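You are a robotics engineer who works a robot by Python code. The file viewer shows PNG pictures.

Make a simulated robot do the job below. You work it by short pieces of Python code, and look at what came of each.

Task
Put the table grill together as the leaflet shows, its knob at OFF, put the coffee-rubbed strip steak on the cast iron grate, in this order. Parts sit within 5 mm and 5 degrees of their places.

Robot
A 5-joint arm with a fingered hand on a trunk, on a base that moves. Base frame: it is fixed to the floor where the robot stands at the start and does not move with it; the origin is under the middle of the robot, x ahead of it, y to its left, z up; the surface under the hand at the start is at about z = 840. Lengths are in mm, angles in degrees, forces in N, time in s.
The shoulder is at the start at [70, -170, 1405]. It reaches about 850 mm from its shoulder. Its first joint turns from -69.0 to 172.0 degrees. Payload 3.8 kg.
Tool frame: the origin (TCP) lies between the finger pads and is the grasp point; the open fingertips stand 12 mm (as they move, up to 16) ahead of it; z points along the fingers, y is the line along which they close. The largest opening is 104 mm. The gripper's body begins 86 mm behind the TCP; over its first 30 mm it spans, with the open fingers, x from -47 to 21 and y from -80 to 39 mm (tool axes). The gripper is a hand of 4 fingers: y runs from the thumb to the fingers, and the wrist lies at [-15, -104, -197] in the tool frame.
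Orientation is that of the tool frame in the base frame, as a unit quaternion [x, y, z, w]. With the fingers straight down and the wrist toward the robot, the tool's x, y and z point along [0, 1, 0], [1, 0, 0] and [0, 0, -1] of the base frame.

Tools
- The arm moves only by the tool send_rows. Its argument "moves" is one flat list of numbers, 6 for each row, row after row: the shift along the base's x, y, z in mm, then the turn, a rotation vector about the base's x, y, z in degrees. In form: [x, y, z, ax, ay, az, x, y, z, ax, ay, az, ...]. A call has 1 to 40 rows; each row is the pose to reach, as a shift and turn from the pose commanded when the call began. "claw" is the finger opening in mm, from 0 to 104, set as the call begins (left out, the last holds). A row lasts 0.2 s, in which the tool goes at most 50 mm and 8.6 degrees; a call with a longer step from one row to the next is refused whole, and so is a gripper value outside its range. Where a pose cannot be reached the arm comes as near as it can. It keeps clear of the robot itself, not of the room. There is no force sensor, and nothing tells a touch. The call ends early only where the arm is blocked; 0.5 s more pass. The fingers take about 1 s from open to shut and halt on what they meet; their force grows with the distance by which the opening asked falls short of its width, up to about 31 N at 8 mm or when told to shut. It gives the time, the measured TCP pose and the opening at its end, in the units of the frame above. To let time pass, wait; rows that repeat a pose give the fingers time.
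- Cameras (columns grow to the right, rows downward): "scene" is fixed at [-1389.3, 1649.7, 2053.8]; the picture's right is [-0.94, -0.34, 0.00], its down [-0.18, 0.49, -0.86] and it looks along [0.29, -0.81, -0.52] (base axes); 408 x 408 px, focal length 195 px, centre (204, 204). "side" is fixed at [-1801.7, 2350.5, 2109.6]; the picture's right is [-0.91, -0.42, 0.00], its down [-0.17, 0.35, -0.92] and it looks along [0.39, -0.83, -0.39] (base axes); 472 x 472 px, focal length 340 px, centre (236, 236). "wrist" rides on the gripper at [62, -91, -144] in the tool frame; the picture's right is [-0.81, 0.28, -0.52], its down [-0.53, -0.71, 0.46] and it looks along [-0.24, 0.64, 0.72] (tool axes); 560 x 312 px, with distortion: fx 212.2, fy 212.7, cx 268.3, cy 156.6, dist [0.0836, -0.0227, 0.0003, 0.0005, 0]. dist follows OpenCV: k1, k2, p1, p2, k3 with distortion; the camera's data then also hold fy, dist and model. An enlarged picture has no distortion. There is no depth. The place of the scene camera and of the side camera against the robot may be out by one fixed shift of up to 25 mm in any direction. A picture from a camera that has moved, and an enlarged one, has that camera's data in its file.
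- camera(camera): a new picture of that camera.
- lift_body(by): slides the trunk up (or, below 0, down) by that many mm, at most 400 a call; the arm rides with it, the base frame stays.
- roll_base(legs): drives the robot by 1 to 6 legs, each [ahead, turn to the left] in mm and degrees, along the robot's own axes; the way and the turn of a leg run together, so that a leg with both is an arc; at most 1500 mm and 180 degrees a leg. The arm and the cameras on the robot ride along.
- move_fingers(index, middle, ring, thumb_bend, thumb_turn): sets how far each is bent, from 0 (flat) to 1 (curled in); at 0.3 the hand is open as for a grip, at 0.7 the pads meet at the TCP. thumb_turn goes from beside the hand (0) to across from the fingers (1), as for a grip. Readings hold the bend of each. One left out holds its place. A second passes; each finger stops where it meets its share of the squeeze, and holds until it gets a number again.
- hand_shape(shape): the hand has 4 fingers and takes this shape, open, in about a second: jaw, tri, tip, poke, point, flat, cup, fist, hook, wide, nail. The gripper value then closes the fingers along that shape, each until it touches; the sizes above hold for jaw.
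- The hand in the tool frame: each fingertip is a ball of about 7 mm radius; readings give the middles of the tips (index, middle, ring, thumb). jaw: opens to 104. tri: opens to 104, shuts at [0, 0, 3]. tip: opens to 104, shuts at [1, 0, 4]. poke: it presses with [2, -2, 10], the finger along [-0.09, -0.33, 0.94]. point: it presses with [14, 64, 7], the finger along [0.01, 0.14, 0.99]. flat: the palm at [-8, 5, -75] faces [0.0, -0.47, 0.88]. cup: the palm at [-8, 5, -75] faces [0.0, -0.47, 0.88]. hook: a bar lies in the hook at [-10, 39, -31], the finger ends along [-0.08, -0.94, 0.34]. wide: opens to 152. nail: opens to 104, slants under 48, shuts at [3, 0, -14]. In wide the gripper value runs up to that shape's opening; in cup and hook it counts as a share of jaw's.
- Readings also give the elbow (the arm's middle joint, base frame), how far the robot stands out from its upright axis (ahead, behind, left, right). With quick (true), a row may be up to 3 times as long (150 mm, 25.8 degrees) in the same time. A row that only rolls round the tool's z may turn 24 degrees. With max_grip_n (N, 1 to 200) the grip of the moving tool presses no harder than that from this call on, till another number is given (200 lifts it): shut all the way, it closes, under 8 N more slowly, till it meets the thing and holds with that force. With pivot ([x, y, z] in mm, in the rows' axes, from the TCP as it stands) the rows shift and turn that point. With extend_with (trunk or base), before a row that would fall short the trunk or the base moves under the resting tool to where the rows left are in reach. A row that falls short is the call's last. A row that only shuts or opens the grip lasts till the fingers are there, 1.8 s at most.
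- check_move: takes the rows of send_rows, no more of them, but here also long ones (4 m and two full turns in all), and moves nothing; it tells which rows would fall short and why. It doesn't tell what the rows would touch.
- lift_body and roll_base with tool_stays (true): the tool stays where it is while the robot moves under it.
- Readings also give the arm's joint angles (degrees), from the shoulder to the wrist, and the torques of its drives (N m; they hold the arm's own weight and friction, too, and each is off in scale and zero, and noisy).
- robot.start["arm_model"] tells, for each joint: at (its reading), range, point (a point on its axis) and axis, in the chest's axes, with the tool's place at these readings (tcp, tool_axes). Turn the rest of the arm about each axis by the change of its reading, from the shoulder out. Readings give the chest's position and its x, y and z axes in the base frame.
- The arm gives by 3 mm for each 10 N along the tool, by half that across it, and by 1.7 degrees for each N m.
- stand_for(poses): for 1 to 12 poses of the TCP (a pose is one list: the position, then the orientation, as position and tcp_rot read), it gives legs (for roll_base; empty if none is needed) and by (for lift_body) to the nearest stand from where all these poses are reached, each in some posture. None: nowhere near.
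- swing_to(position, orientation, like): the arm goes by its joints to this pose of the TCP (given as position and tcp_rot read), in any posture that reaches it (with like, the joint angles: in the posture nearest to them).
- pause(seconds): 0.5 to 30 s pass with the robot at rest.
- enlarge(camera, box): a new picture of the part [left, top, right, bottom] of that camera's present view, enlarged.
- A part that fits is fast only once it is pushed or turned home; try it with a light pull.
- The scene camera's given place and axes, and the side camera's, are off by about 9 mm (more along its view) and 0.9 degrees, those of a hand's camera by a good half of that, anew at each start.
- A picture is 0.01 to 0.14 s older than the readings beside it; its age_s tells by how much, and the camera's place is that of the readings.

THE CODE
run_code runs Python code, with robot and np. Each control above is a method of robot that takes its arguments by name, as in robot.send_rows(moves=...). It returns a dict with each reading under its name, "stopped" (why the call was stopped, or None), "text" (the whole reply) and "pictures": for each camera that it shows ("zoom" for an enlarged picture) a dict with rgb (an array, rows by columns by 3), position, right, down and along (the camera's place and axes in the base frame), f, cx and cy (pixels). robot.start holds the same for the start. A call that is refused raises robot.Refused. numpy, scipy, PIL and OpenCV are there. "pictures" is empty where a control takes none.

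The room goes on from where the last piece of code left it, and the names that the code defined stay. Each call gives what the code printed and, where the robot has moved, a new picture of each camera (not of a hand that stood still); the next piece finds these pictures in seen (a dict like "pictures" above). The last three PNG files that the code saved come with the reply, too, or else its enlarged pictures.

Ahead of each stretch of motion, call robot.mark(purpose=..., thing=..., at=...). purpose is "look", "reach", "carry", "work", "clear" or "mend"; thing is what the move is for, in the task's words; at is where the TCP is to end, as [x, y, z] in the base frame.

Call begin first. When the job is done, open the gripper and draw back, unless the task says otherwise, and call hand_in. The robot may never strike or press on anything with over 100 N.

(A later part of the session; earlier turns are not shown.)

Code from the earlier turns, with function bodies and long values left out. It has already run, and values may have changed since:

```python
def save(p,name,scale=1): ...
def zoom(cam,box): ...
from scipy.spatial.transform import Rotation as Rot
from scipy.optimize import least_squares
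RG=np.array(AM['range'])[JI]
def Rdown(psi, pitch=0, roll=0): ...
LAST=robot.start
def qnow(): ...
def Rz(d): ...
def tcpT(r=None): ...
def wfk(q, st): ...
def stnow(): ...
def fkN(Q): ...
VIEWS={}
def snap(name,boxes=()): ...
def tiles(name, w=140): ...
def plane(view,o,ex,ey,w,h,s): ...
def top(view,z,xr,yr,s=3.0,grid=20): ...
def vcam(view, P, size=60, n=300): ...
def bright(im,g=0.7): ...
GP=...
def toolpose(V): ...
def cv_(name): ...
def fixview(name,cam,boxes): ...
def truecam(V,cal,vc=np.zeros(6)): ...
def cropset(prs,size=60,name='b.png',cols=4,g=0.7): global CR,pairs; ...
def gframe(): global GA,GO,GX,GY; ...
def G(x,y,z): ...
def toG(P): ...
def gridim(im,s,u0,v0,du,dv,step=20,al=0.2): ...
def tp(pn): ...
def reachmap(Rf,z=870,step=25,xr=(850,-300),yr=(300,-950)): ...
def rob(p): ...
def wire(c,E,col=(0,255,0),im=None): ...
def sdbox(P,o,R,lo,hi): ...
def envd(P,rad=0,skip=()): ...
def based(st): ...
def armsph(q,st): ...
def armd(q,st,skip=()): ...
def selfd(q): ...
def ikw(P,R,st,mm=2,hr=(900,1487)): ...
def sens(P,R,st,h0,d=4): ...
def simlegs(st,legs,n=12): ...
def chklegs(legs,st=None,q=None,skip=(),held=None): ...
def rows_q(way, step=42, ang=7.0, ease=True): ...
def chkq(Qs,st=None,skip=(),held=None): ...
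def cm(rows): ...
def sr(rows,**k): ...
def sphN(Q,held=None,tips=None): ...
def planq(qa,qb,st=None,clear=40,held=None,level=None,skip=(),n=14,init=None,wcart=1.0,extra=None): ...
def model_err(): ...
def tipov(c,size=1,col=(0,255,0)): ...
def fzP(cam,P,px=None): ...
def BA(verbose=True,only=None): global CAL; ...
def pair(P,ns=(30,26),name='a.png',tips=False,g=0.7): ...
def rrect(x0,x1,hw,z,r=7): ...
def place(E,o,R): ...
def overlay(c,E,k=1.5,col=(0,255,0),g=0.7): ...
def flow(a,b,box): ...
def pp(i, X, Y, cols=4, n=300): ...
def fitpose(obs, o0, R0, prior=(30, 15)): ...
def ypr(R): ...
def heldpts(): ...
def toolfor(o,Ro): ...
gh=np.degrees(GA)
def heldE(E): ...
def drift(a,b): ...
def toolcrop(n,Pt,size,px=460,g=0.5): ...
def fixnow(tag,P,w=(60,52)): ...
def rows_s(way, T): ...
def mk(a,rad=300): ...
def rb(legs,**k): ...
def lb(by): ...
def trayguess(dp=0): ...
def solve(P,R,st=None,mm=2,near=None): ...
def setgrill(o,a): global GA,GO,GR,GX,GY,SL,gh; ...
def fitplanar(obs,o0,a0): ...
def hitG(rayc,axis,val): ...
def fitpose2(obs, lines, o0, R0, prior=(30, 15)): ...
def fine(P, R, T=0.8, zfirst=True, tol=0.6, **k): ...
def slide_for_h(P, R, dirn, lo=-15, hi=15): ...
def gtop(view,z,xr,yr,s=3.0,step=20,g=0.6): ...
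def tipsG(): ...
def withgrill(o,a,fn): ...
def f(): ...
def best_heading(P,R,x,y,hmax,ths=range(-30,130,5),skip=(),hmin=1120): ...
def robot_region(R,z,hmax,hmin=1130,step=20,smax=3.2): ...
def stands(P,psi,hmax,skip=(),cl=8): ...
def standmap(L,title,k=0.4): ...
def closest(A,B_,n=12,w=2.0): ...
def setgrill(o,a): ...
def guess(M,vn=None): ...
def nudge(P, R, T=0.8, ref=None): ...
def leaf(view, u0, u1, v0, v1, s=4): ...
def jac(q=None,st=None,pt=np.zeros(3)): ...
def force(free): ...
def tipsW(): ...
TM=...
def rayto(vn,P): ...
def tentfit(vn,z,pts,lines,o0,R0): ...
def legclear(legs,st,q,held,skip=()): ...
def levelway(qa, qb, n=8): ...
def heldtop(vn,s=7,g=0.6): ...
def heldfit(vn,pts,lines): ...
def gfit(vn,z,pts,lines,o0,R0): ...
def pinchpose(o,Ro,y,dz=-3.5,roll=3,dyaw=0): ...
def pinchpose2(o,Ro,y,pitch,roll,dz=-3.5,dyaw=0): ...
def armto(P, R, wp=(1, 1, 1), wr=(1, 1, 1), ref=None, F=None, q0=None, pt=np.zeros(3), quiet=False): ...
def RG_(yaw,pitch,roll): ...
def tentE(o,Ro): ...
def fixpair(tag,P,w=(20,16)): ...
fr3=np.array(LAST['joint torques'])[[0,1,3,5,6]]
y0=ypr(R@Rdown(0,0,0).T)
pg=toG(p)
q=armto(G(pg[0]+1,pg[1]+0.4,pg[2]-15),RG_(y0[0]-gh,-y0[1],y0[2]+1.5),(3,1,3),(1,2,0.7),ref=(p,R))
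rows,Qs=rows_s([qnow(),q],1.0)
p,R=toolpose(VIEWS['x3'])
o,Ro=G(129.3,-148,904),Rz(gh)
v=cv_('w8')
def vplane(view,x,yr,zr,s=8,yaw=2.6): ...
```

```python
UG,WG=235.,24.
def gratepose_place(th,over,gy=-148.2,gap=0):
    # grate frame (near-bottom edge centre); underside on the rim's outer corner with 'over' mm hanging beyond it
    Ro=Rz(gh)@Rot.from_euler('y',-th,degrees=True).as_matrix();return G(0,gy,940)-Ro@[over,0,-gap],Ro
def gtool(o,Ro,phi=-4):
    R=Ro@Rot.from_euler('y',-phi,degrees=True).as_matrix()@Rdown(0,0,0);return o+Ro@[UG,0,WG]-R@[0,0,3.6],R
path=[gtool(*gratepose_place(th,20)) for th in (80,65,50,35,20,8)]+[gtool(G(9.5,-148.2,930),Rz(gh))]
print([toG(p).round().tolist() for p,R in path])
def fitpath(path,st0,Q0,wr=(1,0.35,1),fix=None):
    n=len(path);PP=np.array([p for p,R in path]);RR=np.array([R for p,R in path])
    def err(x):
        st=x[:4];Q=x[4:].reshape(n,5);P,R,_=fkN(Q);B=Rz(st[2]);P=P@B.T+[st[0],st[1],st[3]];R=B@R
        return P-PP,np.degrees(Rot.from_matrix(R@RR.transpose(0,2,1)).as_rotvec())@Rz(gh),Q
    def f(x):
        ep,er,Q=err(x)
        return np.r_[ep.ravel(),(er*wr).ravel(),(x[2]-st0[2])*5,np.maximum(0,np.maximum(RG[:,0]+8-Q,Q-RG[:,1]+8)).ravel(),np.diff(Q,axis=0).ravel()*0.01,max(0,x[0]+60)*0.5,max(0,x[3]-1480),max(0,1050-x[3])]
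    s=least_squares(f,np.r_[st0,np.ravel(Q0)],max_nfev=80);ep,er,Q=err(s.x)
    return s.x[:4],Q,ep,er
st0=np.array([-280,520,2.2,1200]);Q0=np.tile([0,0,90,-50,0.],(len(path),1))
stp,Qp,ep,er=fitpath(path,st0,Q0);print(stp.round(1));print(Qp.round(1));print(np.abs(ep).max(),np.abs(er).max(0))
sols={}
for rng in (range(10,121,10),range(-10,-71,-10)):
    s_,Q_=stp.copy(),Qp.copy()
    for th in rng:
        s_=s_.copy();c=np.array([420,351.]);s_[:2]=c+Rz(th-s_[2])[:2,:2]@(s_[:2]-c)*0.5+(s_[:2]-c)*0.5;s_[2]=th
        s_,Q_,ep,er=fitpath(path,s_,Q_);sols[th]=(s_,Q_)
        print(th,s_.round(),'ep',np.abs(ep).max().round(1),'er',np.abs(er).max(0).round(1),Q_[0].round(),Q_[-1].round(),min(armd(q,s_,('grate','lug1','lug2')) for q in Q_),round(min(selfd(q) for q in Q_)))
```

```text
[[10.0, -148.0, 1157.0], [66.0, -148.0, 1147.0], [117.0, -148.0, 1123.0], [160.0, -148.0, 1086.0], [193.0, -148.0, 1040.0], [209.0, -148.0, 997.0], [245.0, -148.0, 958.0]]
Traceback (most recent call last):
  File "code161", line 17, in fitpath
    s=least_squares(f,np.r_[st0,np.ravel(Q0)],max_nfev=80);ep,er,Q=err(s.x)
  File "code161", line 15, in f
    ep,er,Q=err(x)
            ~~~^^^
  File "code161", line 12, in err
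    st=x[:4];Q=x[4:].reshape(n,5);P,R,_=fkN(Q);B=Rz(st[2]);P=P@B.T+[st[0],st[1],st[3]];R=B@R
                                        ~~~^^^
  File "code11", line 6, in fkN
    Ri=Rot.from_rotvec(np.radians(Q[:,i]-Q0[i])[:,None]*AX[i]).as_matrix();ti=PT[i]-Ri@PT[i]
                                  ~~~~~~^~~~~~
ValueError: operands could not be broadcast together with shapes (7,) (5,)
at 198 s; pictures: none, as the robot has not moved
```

```python
Q0=np.array(robot.start['arm_model']['at'])[[0,1,3,5,6]]
print(wfk(qnow(),stnow())[0],tcpT()[0])
st0=np.array([-280,520,2.2,1200]);Qi=np.tile([0,0,90,-50,0.],(len(path),1))
stp,Qp,ep,er=fitpath(path,st0,Qi);print(stp.round(1));print(Qp.round(1));print(np.abs(ep).max(),np.abs(er).max(0))
sols={}
for rng in (range(10,121,10),range(-10,-71,-10)):
    s_,Q_=stp.copy(),Qp.copy()
    for th in rng:
        s_=s_.copy();c=np.array([420,351.]);s_[:2]=c+Rz(th-s_[2])[:2,:2]@(s_[:2]-c)*0.5+(s_[:2]-c)*0.5;s_[2]=th
        s_,Q_,ep,er=fitpath(path,s_,Q_);sols[th]=(s_,Q_)
        print(th,s_.round(),'ep',np.abs(ep).max().round(1),'er',np.abs(er).max(0).round(1),Q_[0].round(),Q_[-1].round(),min(armd(q,s_,('grate','lug1','lug2')) for q in Q_),round(min(selfd(q) for q in Q_)))
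```

```text
[430.36 290.79 901.73] [430.  290.5 900.4]
[-170.4  486.6    2.2 1329.1]
[[-18.2   0.  136.   -4.8   0. ]
 [ -4.7  -0.  135.4 -32.7   0. ]
 [  8.6  -0.  128.2 -53.8   0. ]
 [ 19.8  -0.  115.8 -67.5   0. ]
 [ 29.1  -0.   99.5 -75.5  -0. ]
 [ 36.   -0.   83.7 -78.7  -0. ]
 [ 46.3  -0.   58.9 -72.1  -0. ]]
0.010712593588777963 [0.01 0.03 0.02]
10 [-206.  424.    9. 1281.] ep 1.4 er [1.8 5.  7.1] [-11.  -9. 136.  -7. -11.] [ 53.   3.  55. -76.   5.] (56.4, 'grear') -14
20 [-201.  358.   19. 1195.] ep 3.8 er [ 3.1 23.7 10.2] [ -5. -17. 139.   1. -25.] [ 56.   8.  68. -93.  11.] (56.2, 'grear') -31
30 [-180.  295.   29. 1230.] ep 4.4 er [ 4.2 27.4 14.8] [-13. -21. 138.  10. -33.] [ 47.  14.  78. -95.  19.] (41.5, 'gdeck') -38
40 [-147.  237.   39. 1294.] ep 6.7 er [ 7.1 36.9 18. ] [-24. -25. 137.  17. -37.] [ 34.  19.  86. -92.  30.] (46.8, 'gdeck') -52
50 [ -89.  186.   49. 1381.] ep 7.6 er [10.2 52.3 18.4] [-35. -28. 129.  29. -38.] [ 19.  22.  90. -87.  43.] (56.5, 'grear') -96
60 [ -54.  126.   58. 1396.] ep 10.4 er [13.8 58.  20.3] [-35. -30. 125.  35. -44.] [ 14.  25.  93. -89.  53.] (56.4, 'grear') -94
70 [ -38.   89.   67. 1374.] ep 16.9 er [15.9 54.5 22.7] [-37. -37. 134.  25. -49.] [  9.  33. 100. -93.  64.] (58.0, 'grear') -85
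80 [ -17.   80.   75. 1375.] ep 24.2 er [16.8 51.7 23. ] [-43. -46. 141.  20. -49.] [ -4.  42. 108. -94.  80.] (59.7, 'grear') -85
90 [   9.  125.   85. 1414.] ep 29.3 er [15.7 53.2 24.1] [-62. -59. 148.  18. -35.] [-32.  55. 114. -88. 111.] (61.1, 'grear') -77
100 [  33.  152.   95. 1442.] ep 31.9 er [15.  57.2 25.5] [-76. -68. 151.  15. -20.] [-53.  61. 115. -83. 136.] (60.9, 'grear') -91
110 [  56.  155.  104. 1463.] ep 34.5 er [13.7 58.6 28.3] [-85. -74. 151.  12.  -9.] [-60.  56. 113. -84. 145.] (61.0, 'grear') -106
120 [  73.  171.  114. 1481.] ep 36.3 er [10.5 57.7 29.8] [-97. -78. 151.   7.   9.] [-64.  48. 109. -86. 150.] (60.8, 'grear') -118
-10 [-158.  577.   -9. 1244.] ep 2.8 er [ 2.8  9.8 10.4] [ -6.  13. 136.  -6.  18.] [ 57.  -5.  55. -80.  -8.] (56.5, 'grear') -12
-20 [ -79.  623.  -19. 1227.] ep 4.5 er [ 3.6 26.9 12.1] [-10.  26. 140.   1.  32.] [ 50. -11.  72. -92. -15.] (56.5, 'grear') -20
-30 [ -44.  677.  -28. 1210.] ep 8.4 er [ 5.1 26.6 18.1] [ -6.  35. 139.   0.  44.] [ 53. -14.  70. -95. -20.] (46.7, 'gfront') -16
-40 [ -28.  760.  -36. 1218.] ep 12.4 er [ 9.8 34.4 24.7] [  0.  11. 121.  22.  38.] [ 64. -15.  46. -86. -25.] (53.7, 'grear') -2
-50 [ -47.  780.  -48. 1322.] ep 1.8 er [ 9.9 72.  11.5] [ 36. -14.  29. 110.  42.] [ 63. -24.  19. -44. -29.] (-42.3, 'gfront') -24
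-60 [ -32.  816.  -56. 1296.] ep 3.1 er [11.6 72.3 11.4] [ 45. -19.  15. 113.  45.] [ 64. -29.  17. -38. -31.] (-43.6, 'gfront') -7
-70 [ -14.  834.  -64. 1276.] ep 4.3 er [14.1 72.9 11.3] [ 50. -24.   8. 112.  47.] [ 64. -35.  17. -35. -34.] (-45.4, 'gfront') -4
at 198 s; pictures: none, as the robot has not moved
```

```python
def planar(P,R,st,q0=(20,0,100,-50,0),wr=(1,1,1),wp=(1,1,1)):
    def f(q):
        p,Rq=wfk(q,st);return np.r_[(p-P)*wp,np.degrees(Rot.from_matrix(Rq@R.T).as_rotvec())*wr]
    s=least_squares(f,np.array(q0,float));return s.x,s.cost
for d in (0,50,100):
  for h in (1200,1280,1360):
    st_=stp.copy();st_[:2]-=d*GX[:2];st_[3]=h;Qs_=[planar(p,R,st_) for p,R in path]
    print(d,h,[round(c,1) for q,c in Qs_],Qs_[0][0].round(),Qs_[-1][0].round(),[round(selfd(q)) for q,c in Qs_])
```

```text
0 1200 [np.float64(0.0), np.float64(0.0), np.float64(0.0), np.float64(0.0), np.float64(0.0), np.float64(0.0), np.float64(0.0)] [  1.   0. 153. -41.   0.] [ 55.  -0.  69. -91.  -0.] [13, 6, 6, 15, 25, 32, 42]
0 1280 [np.float64(0.0), np.float64(0.0), np.float64(0.0), np.float64(0.0), np.float64(0.0), np.float64(0.0), np.float64(0.0)] [-13.   0. 143. -17.   0.] [ 49.  -0.  64. -80.  -0.] [12, 13, 7, 4, 10, 19, 33]
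0 1360 [np.float64(0.0), np.float64(0.0), np.float64(0.0), np.float64(0.0), np.float64(0.0), np.float64(0.0), np.float64(0.0)] [-20.  -0. 131.   2.   0.] [ 45.  -0.  54. -67.  -0.] [-19, 13, 12, 7, 4, 10, 28]
50 1200 [np.float64(0.0), np.float64(0.0), np.float64(0.0), np.float64(0.0), np.float64(0.0), np.float64(0.0), np.float64(0.0)] [  8.   0. 144. -39.   0.] [ 66.  -0.  45. -78.   0.] [11, 4, 10, 22, 34, 42, 55]
50 1280 [np.float64(0.0), np.float64(0.0), np.float64(0.0), np.float64(0.0), np.float64(0.0), np.float64(0.0), np.float64(0.0)] [ -4.  -0. 135. -18.   0.] [ 62.  -0.  38. -66.   0.] [13, 10, 5, 8, 20, 32, 51]
50 1360 [np.float64(0.0), np.float64(0.0), np.float64(0.0), np.float64(0.0), np.float64(0.0), np.float64(0.0), np.float64(0.7)] [-11.  -0. 124.   0.   0.] [ 66.  -0.  11. -43.   0.] [13, 13, 9, 4, 11, 24, 56]
100 1200 [np.float64(0.0), np.float64(0.0), np.float64(0.0), np.float64(0.0), np.float64(0.0), np.float64(0.0), np.float64(21.1)] [ 14.  -0. 134. -35.   0.] [ 80.   0.  11. -52.   0.] [8, 4, 16, 31, 44, 54, 64]
100 1280 [np.float64(0.0), np.float64(0.0), np.float64(0.0), np.float64(0.0), np.float64(0.0), np.float64(0.0), np.float64(52.9)] [  4.  -0. 127. -17.   0.] [ 72.   0.  11. -41.   1.] [12, 7, 4, 16, 33, 47, 61]
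100 1360 [np.float64(0.0), np.float64(0.0), np.float64(0.0), np.float64(0.0), np.float64(0.0), np.float64(0.0), np.float64(197.5)] [ -3.  -0. 116.  -0.   0.] [ 63.   0.  11. -24.   1.] [13, 11, 5, 7, 24, 44, 53]
at 198 s; pictures: none, as the robot has not moved
```

```python
UG,WG=235.,20.5
gyaw=2.66;GRO=np.array([271.2,660.9,841.5]);Ag=Rz(gyaw)
def gtool(o,Ro,phi=-3):
    R=Ro@Rot.from_euler('y',-phi,degrees=True).as_matrix()@Rdown(0,0,0);return o+Ro@[UG,0,WG]-R@[0,0,3.6],R
def tilt(th): return Rot.from_euler('y',-th,degrees=True).as_matrix()
HH=1280
stk=np.r_[(GRO+Ag@[-470,154.5,0])[:2],gyaw,HH];stl=np.r_[G(-500,-148.2+154.5,0)[:2],gh,HH];print(stk,stl)
pk=[gtool(GRO,Ag@tilt(t)) for t in (0,15,30,45,60,72,82)]+[gtool(GRO+[0,0,80],Ag@tilt(82))]
pl=[gtool(*gratepose_place(th,20)) for th in (82,65,50,35,20,8)]+[gtool(G(9.5,-148.2,930),Rz(gh))]
Qk=np.array([planar(p,R,stk)[0] for p,R in pk]);Ql=np.array([planar(p,R,stl)[0] for p,R in pl]);print(Qk.round());print(Ql.round())
rows,Qs=rows_q([qnow(),*Qk],step=60,ang=11);print(len(rows));cm(rows)
rows,Qs=rows_q([qnow(),*Ql[::-1]],step=60,ang=11);print(len(rows));cm(rows)
```

```text
[-205.46  793.42    2.66 1280.  ] [-207.4   485.2     2.22 1280.  ]
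[[ 44.   0.  55. -64.   0.]
 [ 32.   0.  82. -65.   0.]
 [ 22.   0. 101. -59.   0.]
 [ 11.   0. 116. -48.   0.]
 [ -1.   0. 126. -31.   0.]
 [-11.   0. 129. -11.   0.]
 [-19.   0. 128.   7.   0.]
 [-13.  -0. 141. -12.  -0.]]
[[ -8.   0. 136. -12.   0.]
 [  7.   0. 133. -41.   0.]
 [ 19.   0. 124. -59.   0.]
 [ 29.   0. 110. -70.   0.]
 [ 38.   0.  93. -77.   0.]
 [ 45.   0.  76. -79.   0.]
 [ 56.   0.  48. -70.   0.]]
22
every row is in reach
fingertips at the last pose, as now bent (base frame): [[7.0, 234.0, 1246.0], [24.0, 236.0, 1247.0], [51.0, 171.0, 1209.0], [19.0, 218.0, 1162.0]]
21
every row is in reach
fingertips at the last pose, as now bent (base frame): [[4.0, 260.0, 1245.0], [20.0, 263.0, 1246.0], [47.0, 198.0, 1208.0], [15.0, 244.0, 1160.0]]
at 198 s; pictures: scene, wrist, side
```

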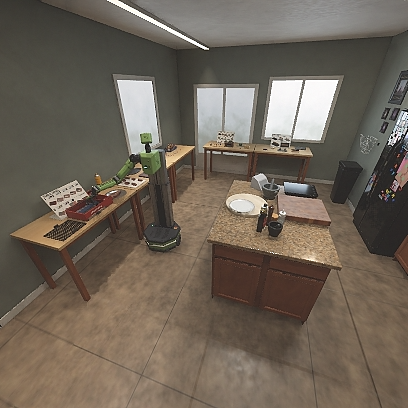

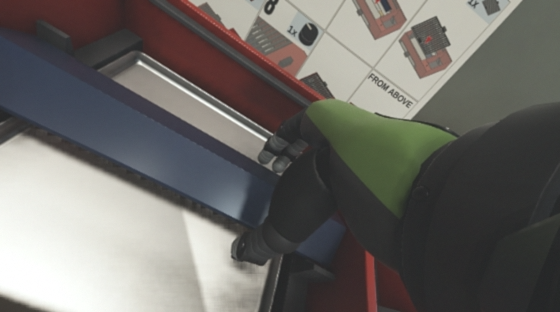

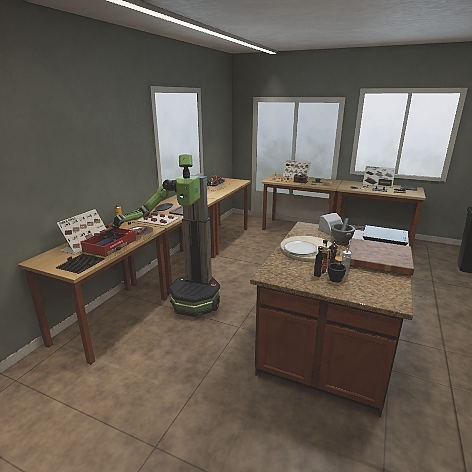

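```python
p,R=tcpT();st=stnow()
qa=armto(p+[0,0,25],R,(3,1,3),(0.5,1,0.5));qb=armto(p+[-3,5,75],R,(2,0.5,3),(0.3,0.5,0.3))
Pk0,Rk0=pk[0];s_=np.r_[stk[:3],st[3]]
qh,_=planar(Pk0+[-25,0,110],Rk0,s_);print(qh)
w2=planq(qb,qh,st,clear=45,n=10)
way=np.vstack([qnow(),qa,w2]);rows,Qs=rows_q(way,step=45,ang=7.5);chkq(Qs);print(np.array([wfk(q,st)[0] for q in Qs[::2]]).round())
def findlegs(st,goal,x0,fixed=lambda x:[]):
    def f(x):
        e=simlegs(st,x.reshape(-1,2))[-1];return np.r_[e[0]-goal[0],e[1]-goal[1],(e[2]-goal[2])*10,(x-np.ravel(x0))*0.003]
    return least_squares(f,np.ravel(x0).astype(float)).x.reshape(-1,2)
legs=findlegs(st,stk,[[980,5],[130,-100]]);print(legs.round(1));chklegs(legs,q=qh)
```

```text
q [ 22.6  40.3  72.2 -90.8  82.7] err [-0.   0.1 -0.  -1.  -0.5 -0.7]
q [ 26.1  41.9  76.5 -98.5  79.9] err [-0.   0.1 -0.  -1.7 -1.  -1.2]
[ 40.85  -0.09  72.63 -79.49   0.03]
n 16 arm (45.2, 'gdiv') tips/held (42.8, 'gfront') self 20 margin 15.9 end [-11.8 422.7 975.6]
[[ 430.  291.  926.]
 [ 404.  310.  985.]
 [ 343.  338.  999.]
 [ 281.  361. 1003.]
 [ 215.  380.  997.]
 [ 146.  396.  989.]
 [  76.  410.  982.]
 [   5.  421.  977.]]
[[ 991.9    7.9]
 [ 136.8 -103.4]]
end [-205.5  793.4    2.7 1329.5] tcp [481. 672. 976.] base 79 arm (130.9, 'lug2') tips/held (77.1, 'lug2')
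at 198 s; pictures: none, as the robot has not moved
```

```python
robot.mark(purpose='reach',thing='grate',at=[float(x) for x in Pk0])
if cm(rows):
    sr(rows,claw=40)
    legs=findlegs(stnow(),stk,legs);rb(legs)
print(stnow(),stk,qnow())
c=snap('y0');tiles('y0');v=cv_('y0');save(bright(top(v,851.5,(380,560),(520,830),4,10),0.5),'a.png')
p,R=toolpose(VIEWS['y0']);print(p,ypr(R@Rdown(0,0,0).T))
```

```text
every row is in reach
fingertips at the last pose, as now bent (base frame): [[-27.0, 462.0, 968.0], [-10.0, 465.0, 968.0], [14.0, 422.0, 1030.0], [-5.0, 378.0, 973.0]]
{'stopped': None, 'time_s': 201.7, 'position': [-11.3, 424.3, 974.7], 'width': 39.8, 'joint angles': [41.1, -0.1, 0.0, 72.2, 0.0, -79.3, -0.1], 'robot x, y, heading': [-67.6, -276.1, 98.3], 'chest position': [-66.9, -272.5, 1329.5], 'joint torques': [17.5, -2.47, 1.62, 5.78, -0.14, 0.36, 0.03]}
{'stopped': None, 'time_s': 211.1, 'position': [482.5, 640.1, 975.7], 'width': 39.8, 'joint angles': [41.1, -0.1, 0.0, 72.3, 0.0, -79.4, 0.1], 'robot x, y, heading': [-202.7, 770.2, 2.2], 'chest position': [-202.8, 769.4, 1328.7], 'joint torques': [17.87, -2.05, 1.57, 5.69, -0.15, 0.36, -0.02]}
[-202.8   769.4     2.01 1328.7 ] [-205.46  793.42    2.66 1280.  ] [ 41.1  -0.1  72.3 -79.4   0.1]
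[483.52 640.16 975.64] [2.19 3.06 0.08]
at 211 s; pictures: scene, wrist, side, a.png
```

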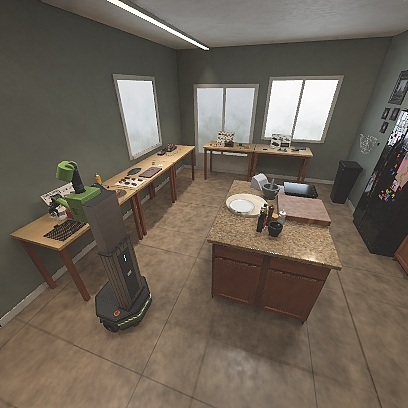

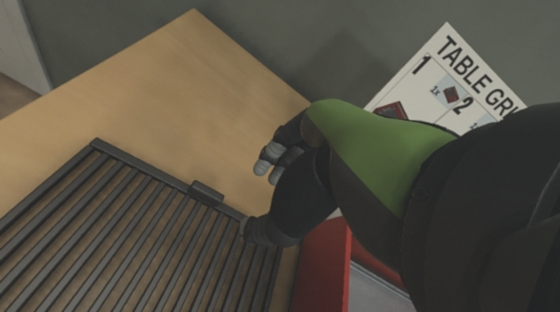

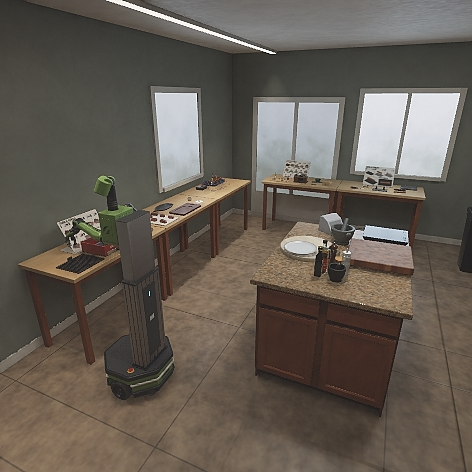

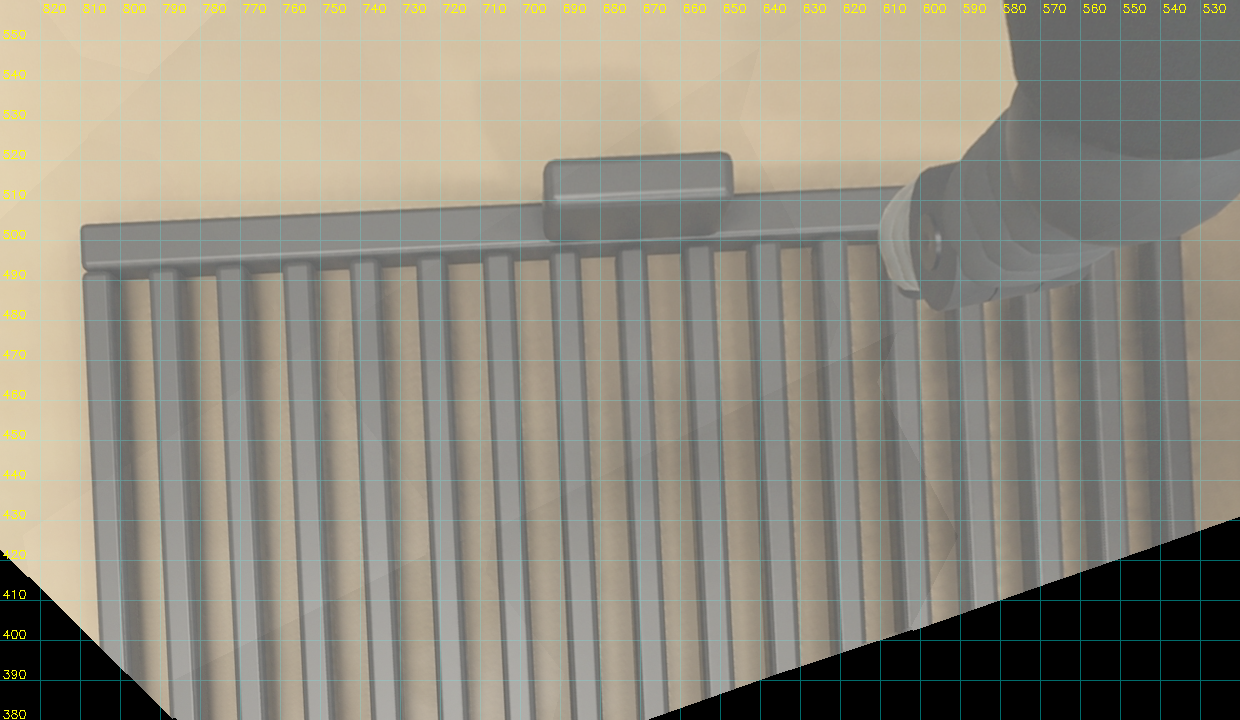

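```python
GRO=np.array([270.6,661.7,841.5]);Pk0,Rk0=gtool(GRO,Ag)
st=stnow();p,R=toolpose(VIEWS['y0']);pm=wfk(qnow(),st)[0];print(p-pm)
d=Pk0[:2]-st[:2];off=(Rz(-st[2])@(p-[st[0],st[1],0]))[1];thn=np.degrees(np.arctan2(d[1],d[0])-np.arcsin(off/np.linalg.norm(d)));print(off,thn)
rb([[0,thn-st[2]+0.15]])
st=stnow();print(st)
Pa=Pk0+[0,0,52]
q=armto(Pa,Rk0,(3,3,3),(1,2,0.6),F=Ag)
rows,Qs=rows_s([qnow(),q],1.0);chkq(Qs)
if cm(rows): sr(rows,claw=34)
c=snap('y1');tiles('y1');v=cv_('y1');save(bright(top(v,851.5,(440,560),(610,830),6,10),0.5),'a.png')
p,R=toolpose(VIEWS['y1']);print(p,ypr(R@Rdown(0,0,0).T),Pk0,LAST['fingertips'])
```

```text
[-0.05 -0.05  0.15]
-153.2513206747823 4.597559041110533
{'stopped': None, 'time_s': 211.8, 'position': [489.8, 674.6, 974.4], 'width': 39.8, 'joint angles': [41.1, -0.2, 0.0, 72.2, 0.0, -79.4, 0.0], 'robot x, y, heading': [-204.4, 770.9, 4.8], 'chest position': [-201.9, 771.1, 1328.3], 'joint torques': [17.52, -0.95, 1.35, 5.42, -0.14, 0.35, -0.05]}
[-201.9   771.1     4.82 1328.3 ]
q [ 41.8   0.1  59.1 -67.    1.4] err [ 0.  -0.   0.   0.5  0.   0.8]
n 5 arm (75.7, 'lug2') tips/held (23.9, 'lug2') self 21 margin 22.8 end [505.4 674.8 917.7]
every row is in reach
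fingertips at the last pose, as now bent (base frame): [[531.0, 682.0, 912.0], [532.0, 664.0, 912.0], [503.0, 646.0, 974.0], [477.0, 670.0, 916.0]]
{'stopped': None, 'time_s': 213.2, 'position': [505.8, 672.7, 917.5], 'width': 33.2, 'joint angles': [42.0, 0.1, 0.0, 58.8, 0.0, -66.7, 1.3], 'robot x, y, heading': [-204.4, 770.9, 4.8], 'chest position': [-202.5, 768.5, 1329.0], 'joint torques': [17.11, -2.14, 1.43, 6.08, -0.12, 0.49, 0.0]}
[506.34 672.47 917.89] [3.71 2.82 0.58] [505.53 672.61 865.6 ] [[9.5, 24.6, 3.0], [-9.7, 23.5, 4.3], [-24.5, -7.6, -55.5], [-0.1, -24.2, 2.7]]
at 213 s; pictures: scene, wrist, side, a.png
```

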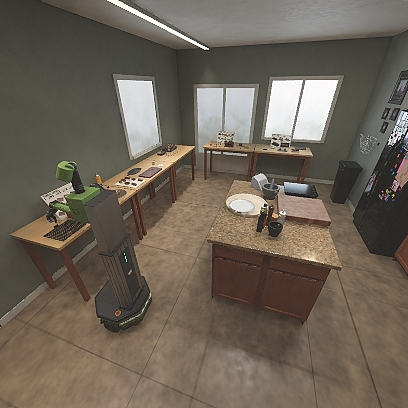

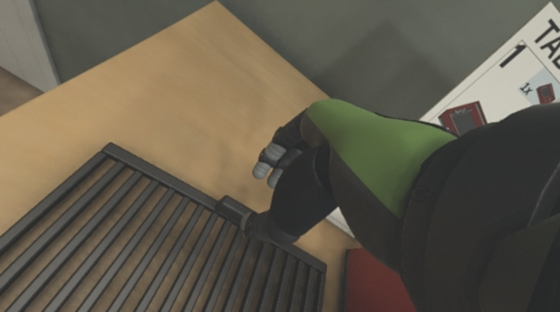

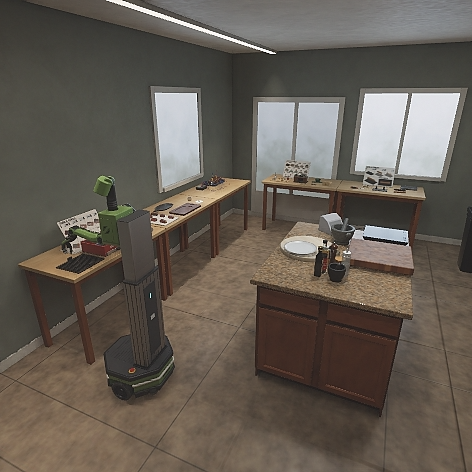

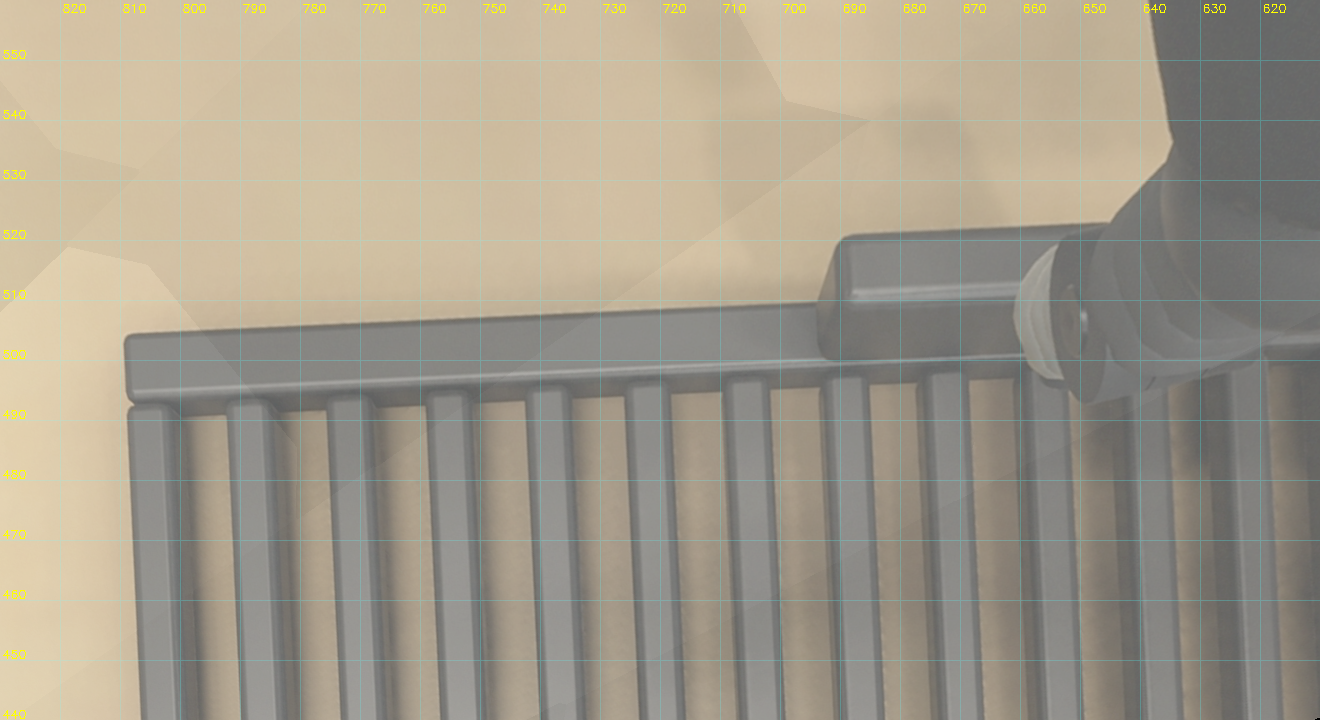

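```python
lb(-52)
p,R=tcpT();print(p,tipsW())
frg=np.array(LAST['joint torques'])[[0,1,3,5,6]]
if abs(p[2]-865.6)<3.5:
    sr([0]*6,claw=0,max_grip_n=200)
    print(tipsW(),force(frg))
c=snap('y2');tiles('y2');v=cv_('y2');save(bright(top(v,851.5,(400,560),(560,830),5,10),0.5),'a.png')
z=zoom('wrist',[215,140,315,250]);save(bright(z['rgb'],0.5),'b.png',2)
p,R=toolpose(VIEWS['y2']);print(p,ypr(R@Rdown(0,0,0).T))
```

```text
{'stopped': None, 'time_s': 214.4, 'position': [506.8, 670.9, 866.3], 'width': 33.2, 'joint angles': [41.9, 0.2, 0.0, 59.2, 0.0, -66.9, 1.3], 'robot x, y, heading': [-204.4, 770.9, 4.8], 'chest position': [-201.4, 769.6, 1277.1], 'joint torques': [17.23, -1.76, 1.55, 5.54, -0.13, 0.5, -0.01]}
[506.8 670.9 866.3] [[530.6 681.9 862.2]
 [530.6 662.7 860.7]
 [503.5 645.6 921.9]
 [482.5 669.3 864.8]]
{'stopped': None, 'time_s': 216.3, 'position': [507.6, 671.2, 867.1], 'width': 4.5, 'joint angles': [41.9, 0.3, 0.0, 59.1, 0.0, -66.6, 1.4], 'robot x, y, heading': [-204.4, 770.9, 4.8], 'chest position': [-200.7, 769.0, 1276.5], 'joint torques': [16.61, -1.77, 1.59, 5.01, -0.14, -0.38, -0.08]}
[[515.4 687.3 863.4]
 [517.2 662.9 862. ]
 [505.  646.1 926.3]
 [495.8 672.6 864.5]] [ 4.2  0.4 -1.4]
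[508.36 670.75 866.79] [3.52 2.7  0.56]
at 216 s; pictures: scene, wrist, side, a.png, b.png
```

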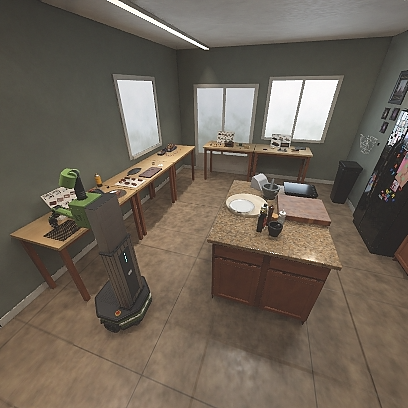

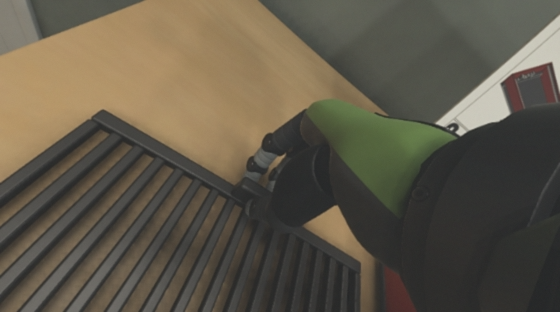

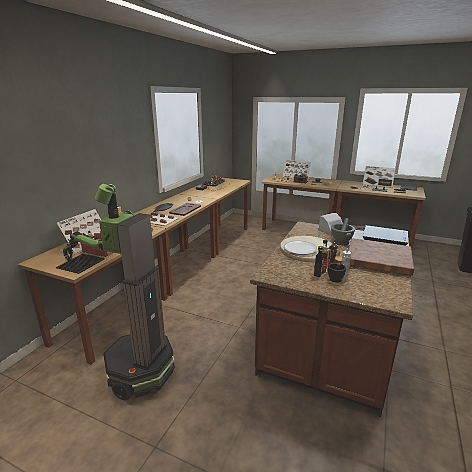

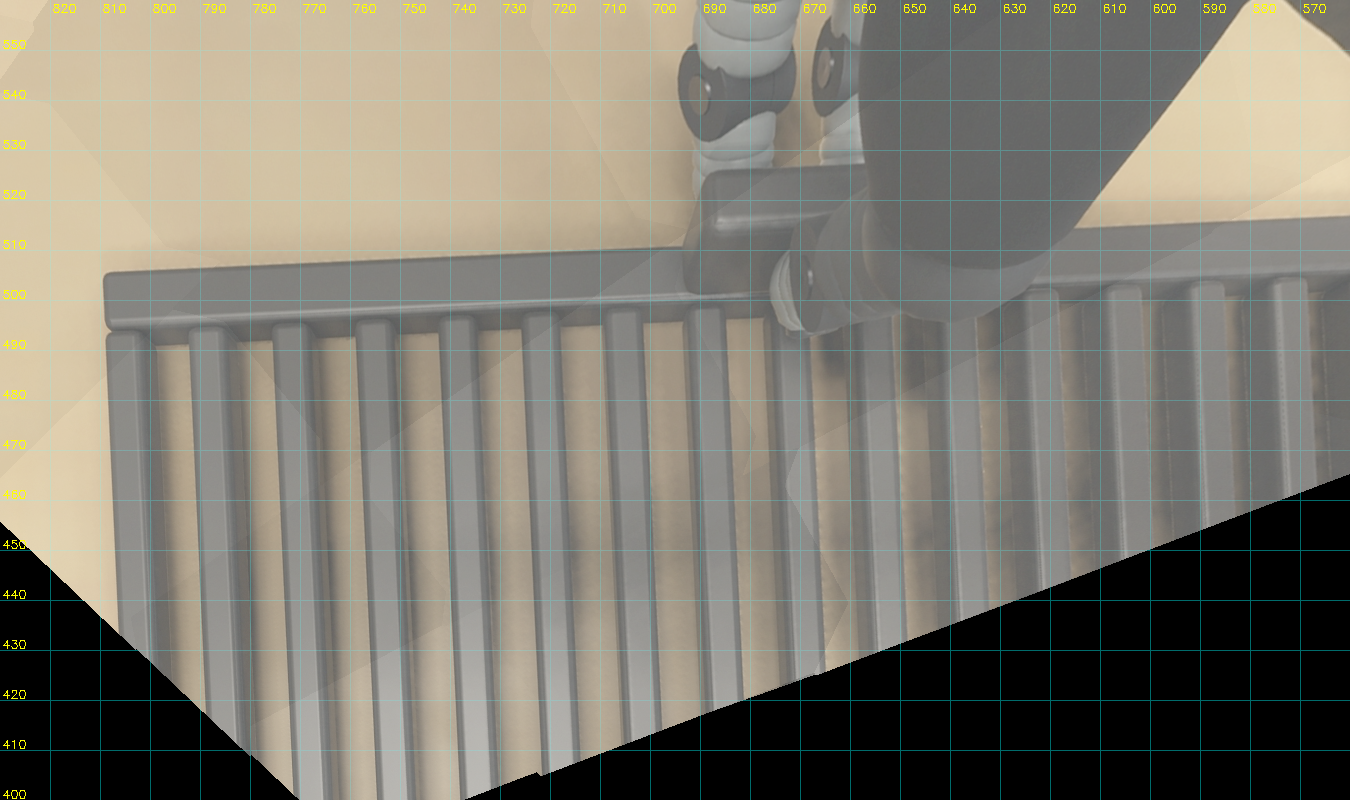

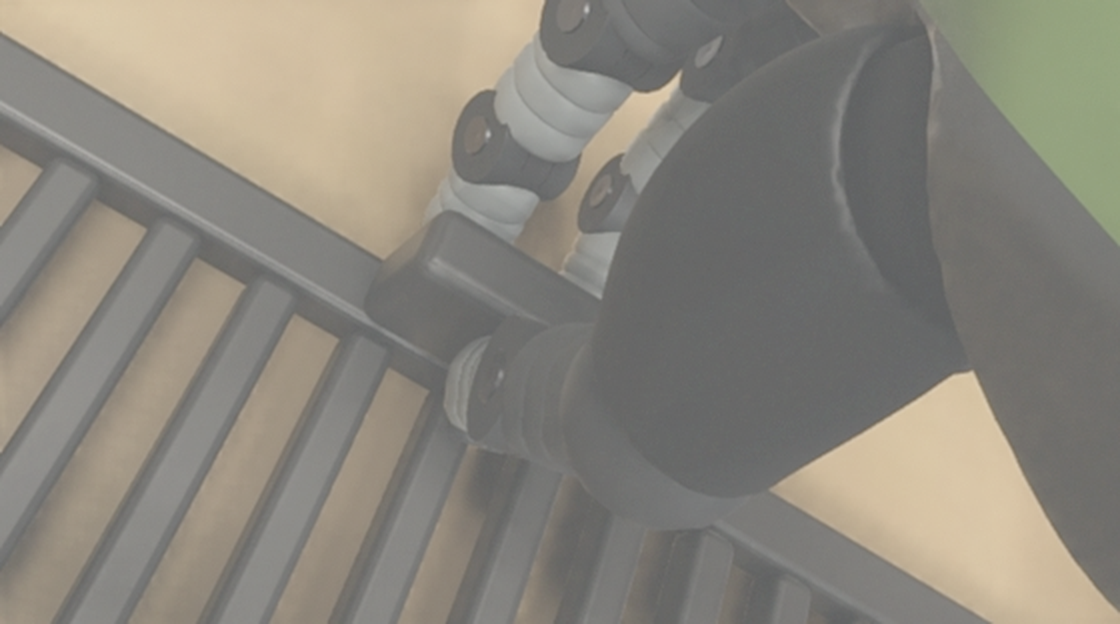

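```python
GRO2=GRO+[1.3,-0.4,0];HO=R.T@(GRO2-p);HR=R.T@Ag;refg=(p,R)
TRP=np.array([[u,y,w] for u in (0,80,160,240) for y in (-137,-68,0,68,137) for w in (0,10)]+[[0,y,35] for y in (-22,22)])
robot.mark(purpose='carry',thing='grate',at=[float(x) for x in G(244.5,-148.2,954)])
def arcq(poses,ref,wr=(1,2,1),F=None):
    W=[qnow()]
    for o_,R_ in poses:
        P_,Rt_=toolfor(o_,R_);W.append(armto(P_,Rt_,(2,2,2),wr,ref=ref,F=F,q0=W[-1],quiet=False))
    return np.array(W)
W=arcq([(GRO2,Ag@tilt(t)) for t in (5,10)],refg,F=Ag)
rows,Qs=rows_s(W,1.0);print(rows.round(1))
if cm(rows): sr(rows)
print(LAST['fingertips'],force(frg))
c=snap('y3');tiles('y3')
def gheld(vn,ur=(120,260),yr=(-140,150),s=4.5,w=10):
    v=cv_(vn);p,R=toolpose(VIEWS[vn]);o=p+R@HO;Ro=R@HR
    return gridim(bright(plane(v,o+Ro@[ur[1],yr[1],w],-Ro[:,1],-Ro[:,0],yr[1]-yr[0],ur[1]-ur[0],s),0.5),s,yr[1],ur[1],-1,-1,10)
save(np.vstack([gheld('y2'),gheld('y3')]),'a.png')
z=zoom('wrist',[215,140,315,250]);save(bright(z['rgb'],0.5),'b.png',2)
```

```text
q [ 38.    0.3  68.7 -67.3   1.3] err [ 0.  -0.   0.   0.1  0.   0.1]
q [ 34.5   0.3  77.  -67.1   1.3] err [ 0.  -0.   0.   0.2  0.   0.2]
[[ -0.4  -0.    3.8   0.1  -0.9   0. ]
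 [ -1.9  -0.1  13.2   0.2  -3.2   0.1]
 [ -4.   -0.2  25.4   0.4  -6.2   0.1]
 [ -6.6  -0.3  36.    0.6  -8.8   0.1]
 [ -7.9  -0.4  40.7   0.7 -10.    0.2]]
every row is in reach
fingertips at the last pose, as now bent (base frame): [[506.0, 688.0, 905.0], [508.0, 664.0, 904.0], [485.0, 645.0, 965.0], [486.0, 673.0, 903.0]]
{'stopped': None, 'time_s': 217.8, 'position': [497.7, 672.9, 905.5], 'width': 4.6, 'joint angles': [34.5, 0.1, 0.0, 76.8, 0.0, -67.3, 1.1], 'robot x, y, heading': [-204.5, 770.9, 4.8], 'chest position': [-200.4, 768.7, 1276.5], 'joint torques': [22.68, -2.69, 1.42, 9.17, -0.16, 1.89, 0.16]}
[[8.5, 8.8, 2.8], [-8.9, 9.3, 4.6], [-25.3, -4.0, -64.9], [0.0, -12.1, 2.4]] [-0.7 -1.3 -8.5]
at 218 s; pictures: scene, wrist, side, a.png, b.png
```

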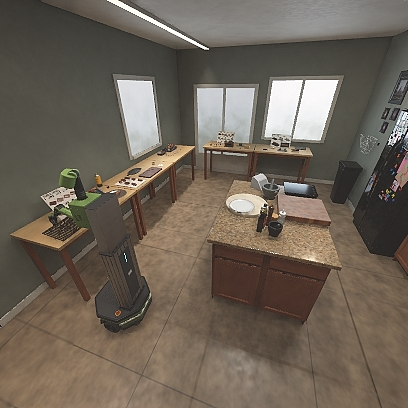

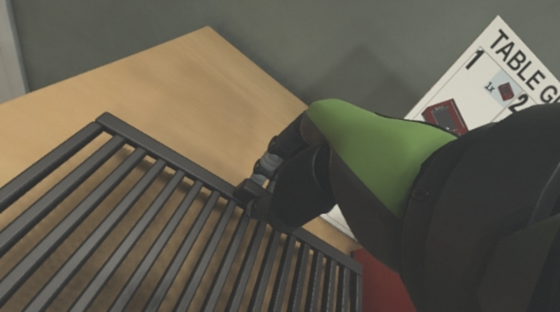

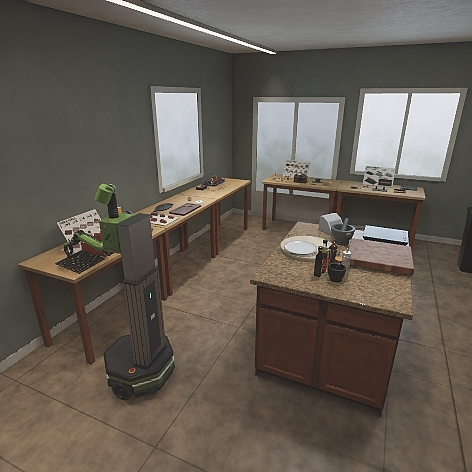

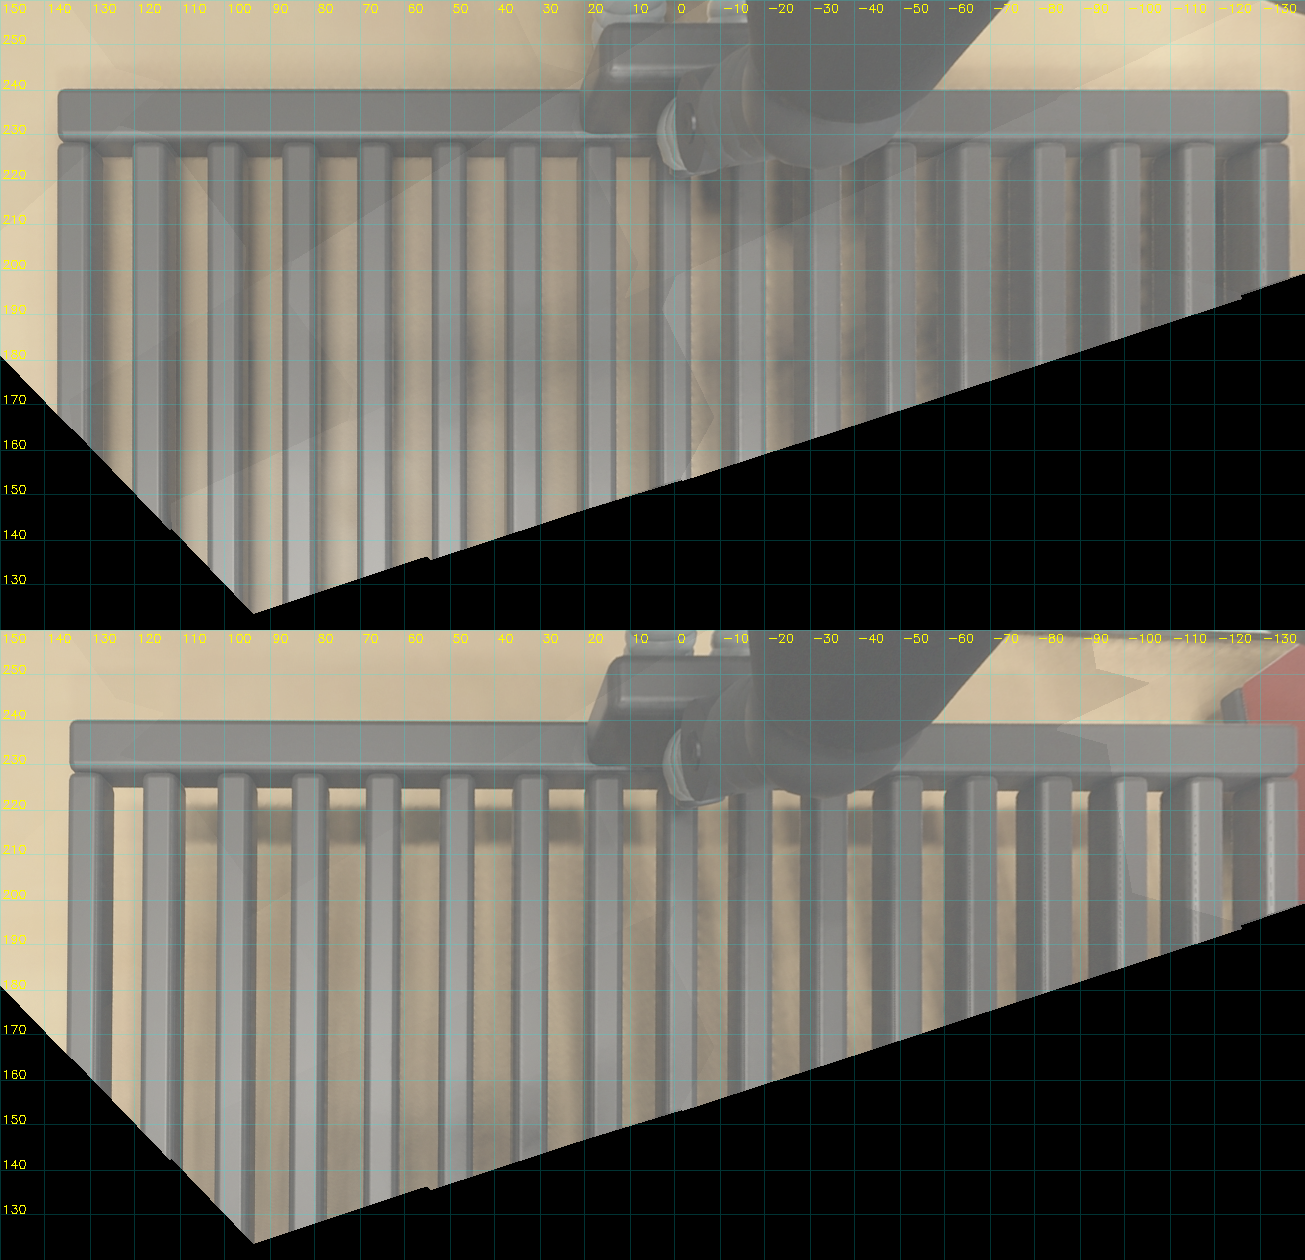

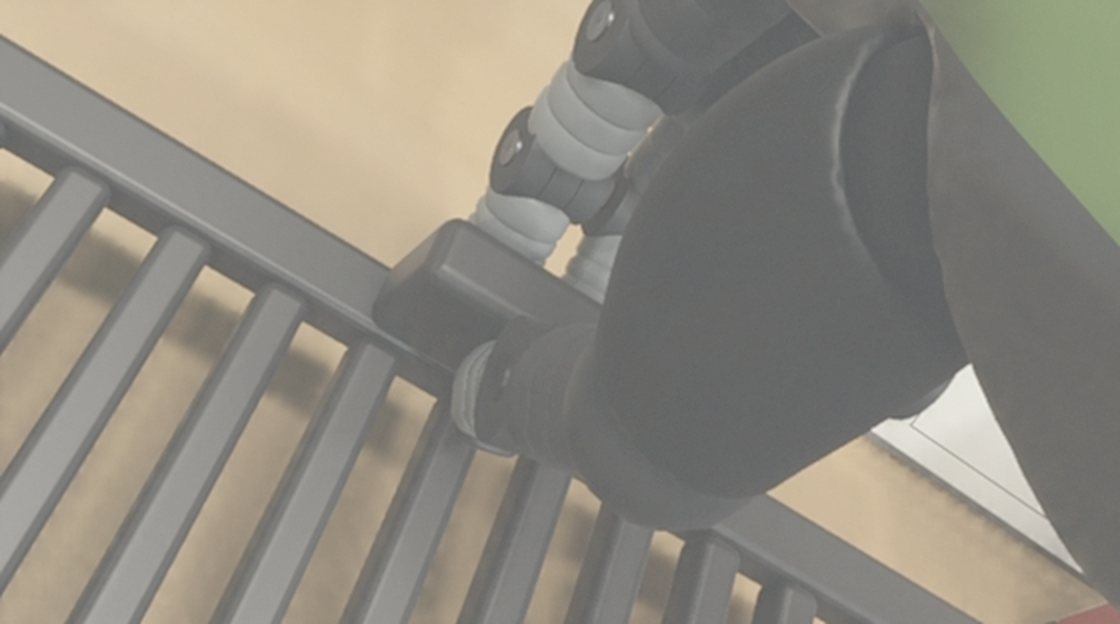

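```python
p,R=toolpose(VIEWS['y3'])
poses=[(GRO2+[dx,0,dz],Ag@tilt(t)) for t,dx,dz in ((22,0,0),(35,0,0),(48,0,0),(60,1,0),(71,2,0.5),(79,3,3),(81.5,4,18))]
W=arcq(poses,(p,R),F=Ag)
rows,Qs=rows_s(W,4.0);print(np.linalg.norm(np.diff(rows[:,:3],axis=0),axis=1).max(),np.linalg.norm(np.diff(rows[:,3:],axis=0),axis=1).max());chkq(Qs,skip=('grate','lug1','lug2'))
ok=cm(rows)
```

```text
q [ 26.7   0.3  94.  -64.4   1. ] err [ 0.  -0.   0.   0.4  0.   0.5]
q [ 18.    0.2 108.9 -57.6   0.6] err [ 0.  -0.   0.   0.4  0.   0.9]
q [  8.3  -0.1 120.5 -46.5  -0.1] err [ 0.  -0.  -0.   0.2  0.   1.3]
q [ -1.6  -0.8 127.5 -31.6  -1.3] err [-0.   0.  -0.  -0.1 -0.   1.2]
q [-11.2  -2.9 130.4 -13.9  -3.4] err [ 0. -0. -0.  0.  0. -0.]
q [-17.6  -5.7 130.4   0.6  -3.6] err [ 0.1 -0.8 -0.   2.8  0.1 -1.6]
q [-18.5  -5.2 132.2   2.1  -0.9] err [ 0.2 -1.6 -0.1  4.8  0.  -0.5]
30.33908413795101 7.28654627978332
n 20 arm (107.0, 'table') tips/held (51.1, 'table') self -26 margin 11.8 end [ 286.8  658.  1097.7]
every row is in reach
fingertips at the last pose, as now bent (base frame): [[290.0, 666.0, 1108.0], [291.0, 649.0, 1106.0], [222.0, 629.0, 1105.0], [286.0, 659.0, 1086.0]]
at 218 s; pictures: scene, wrist, side
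```

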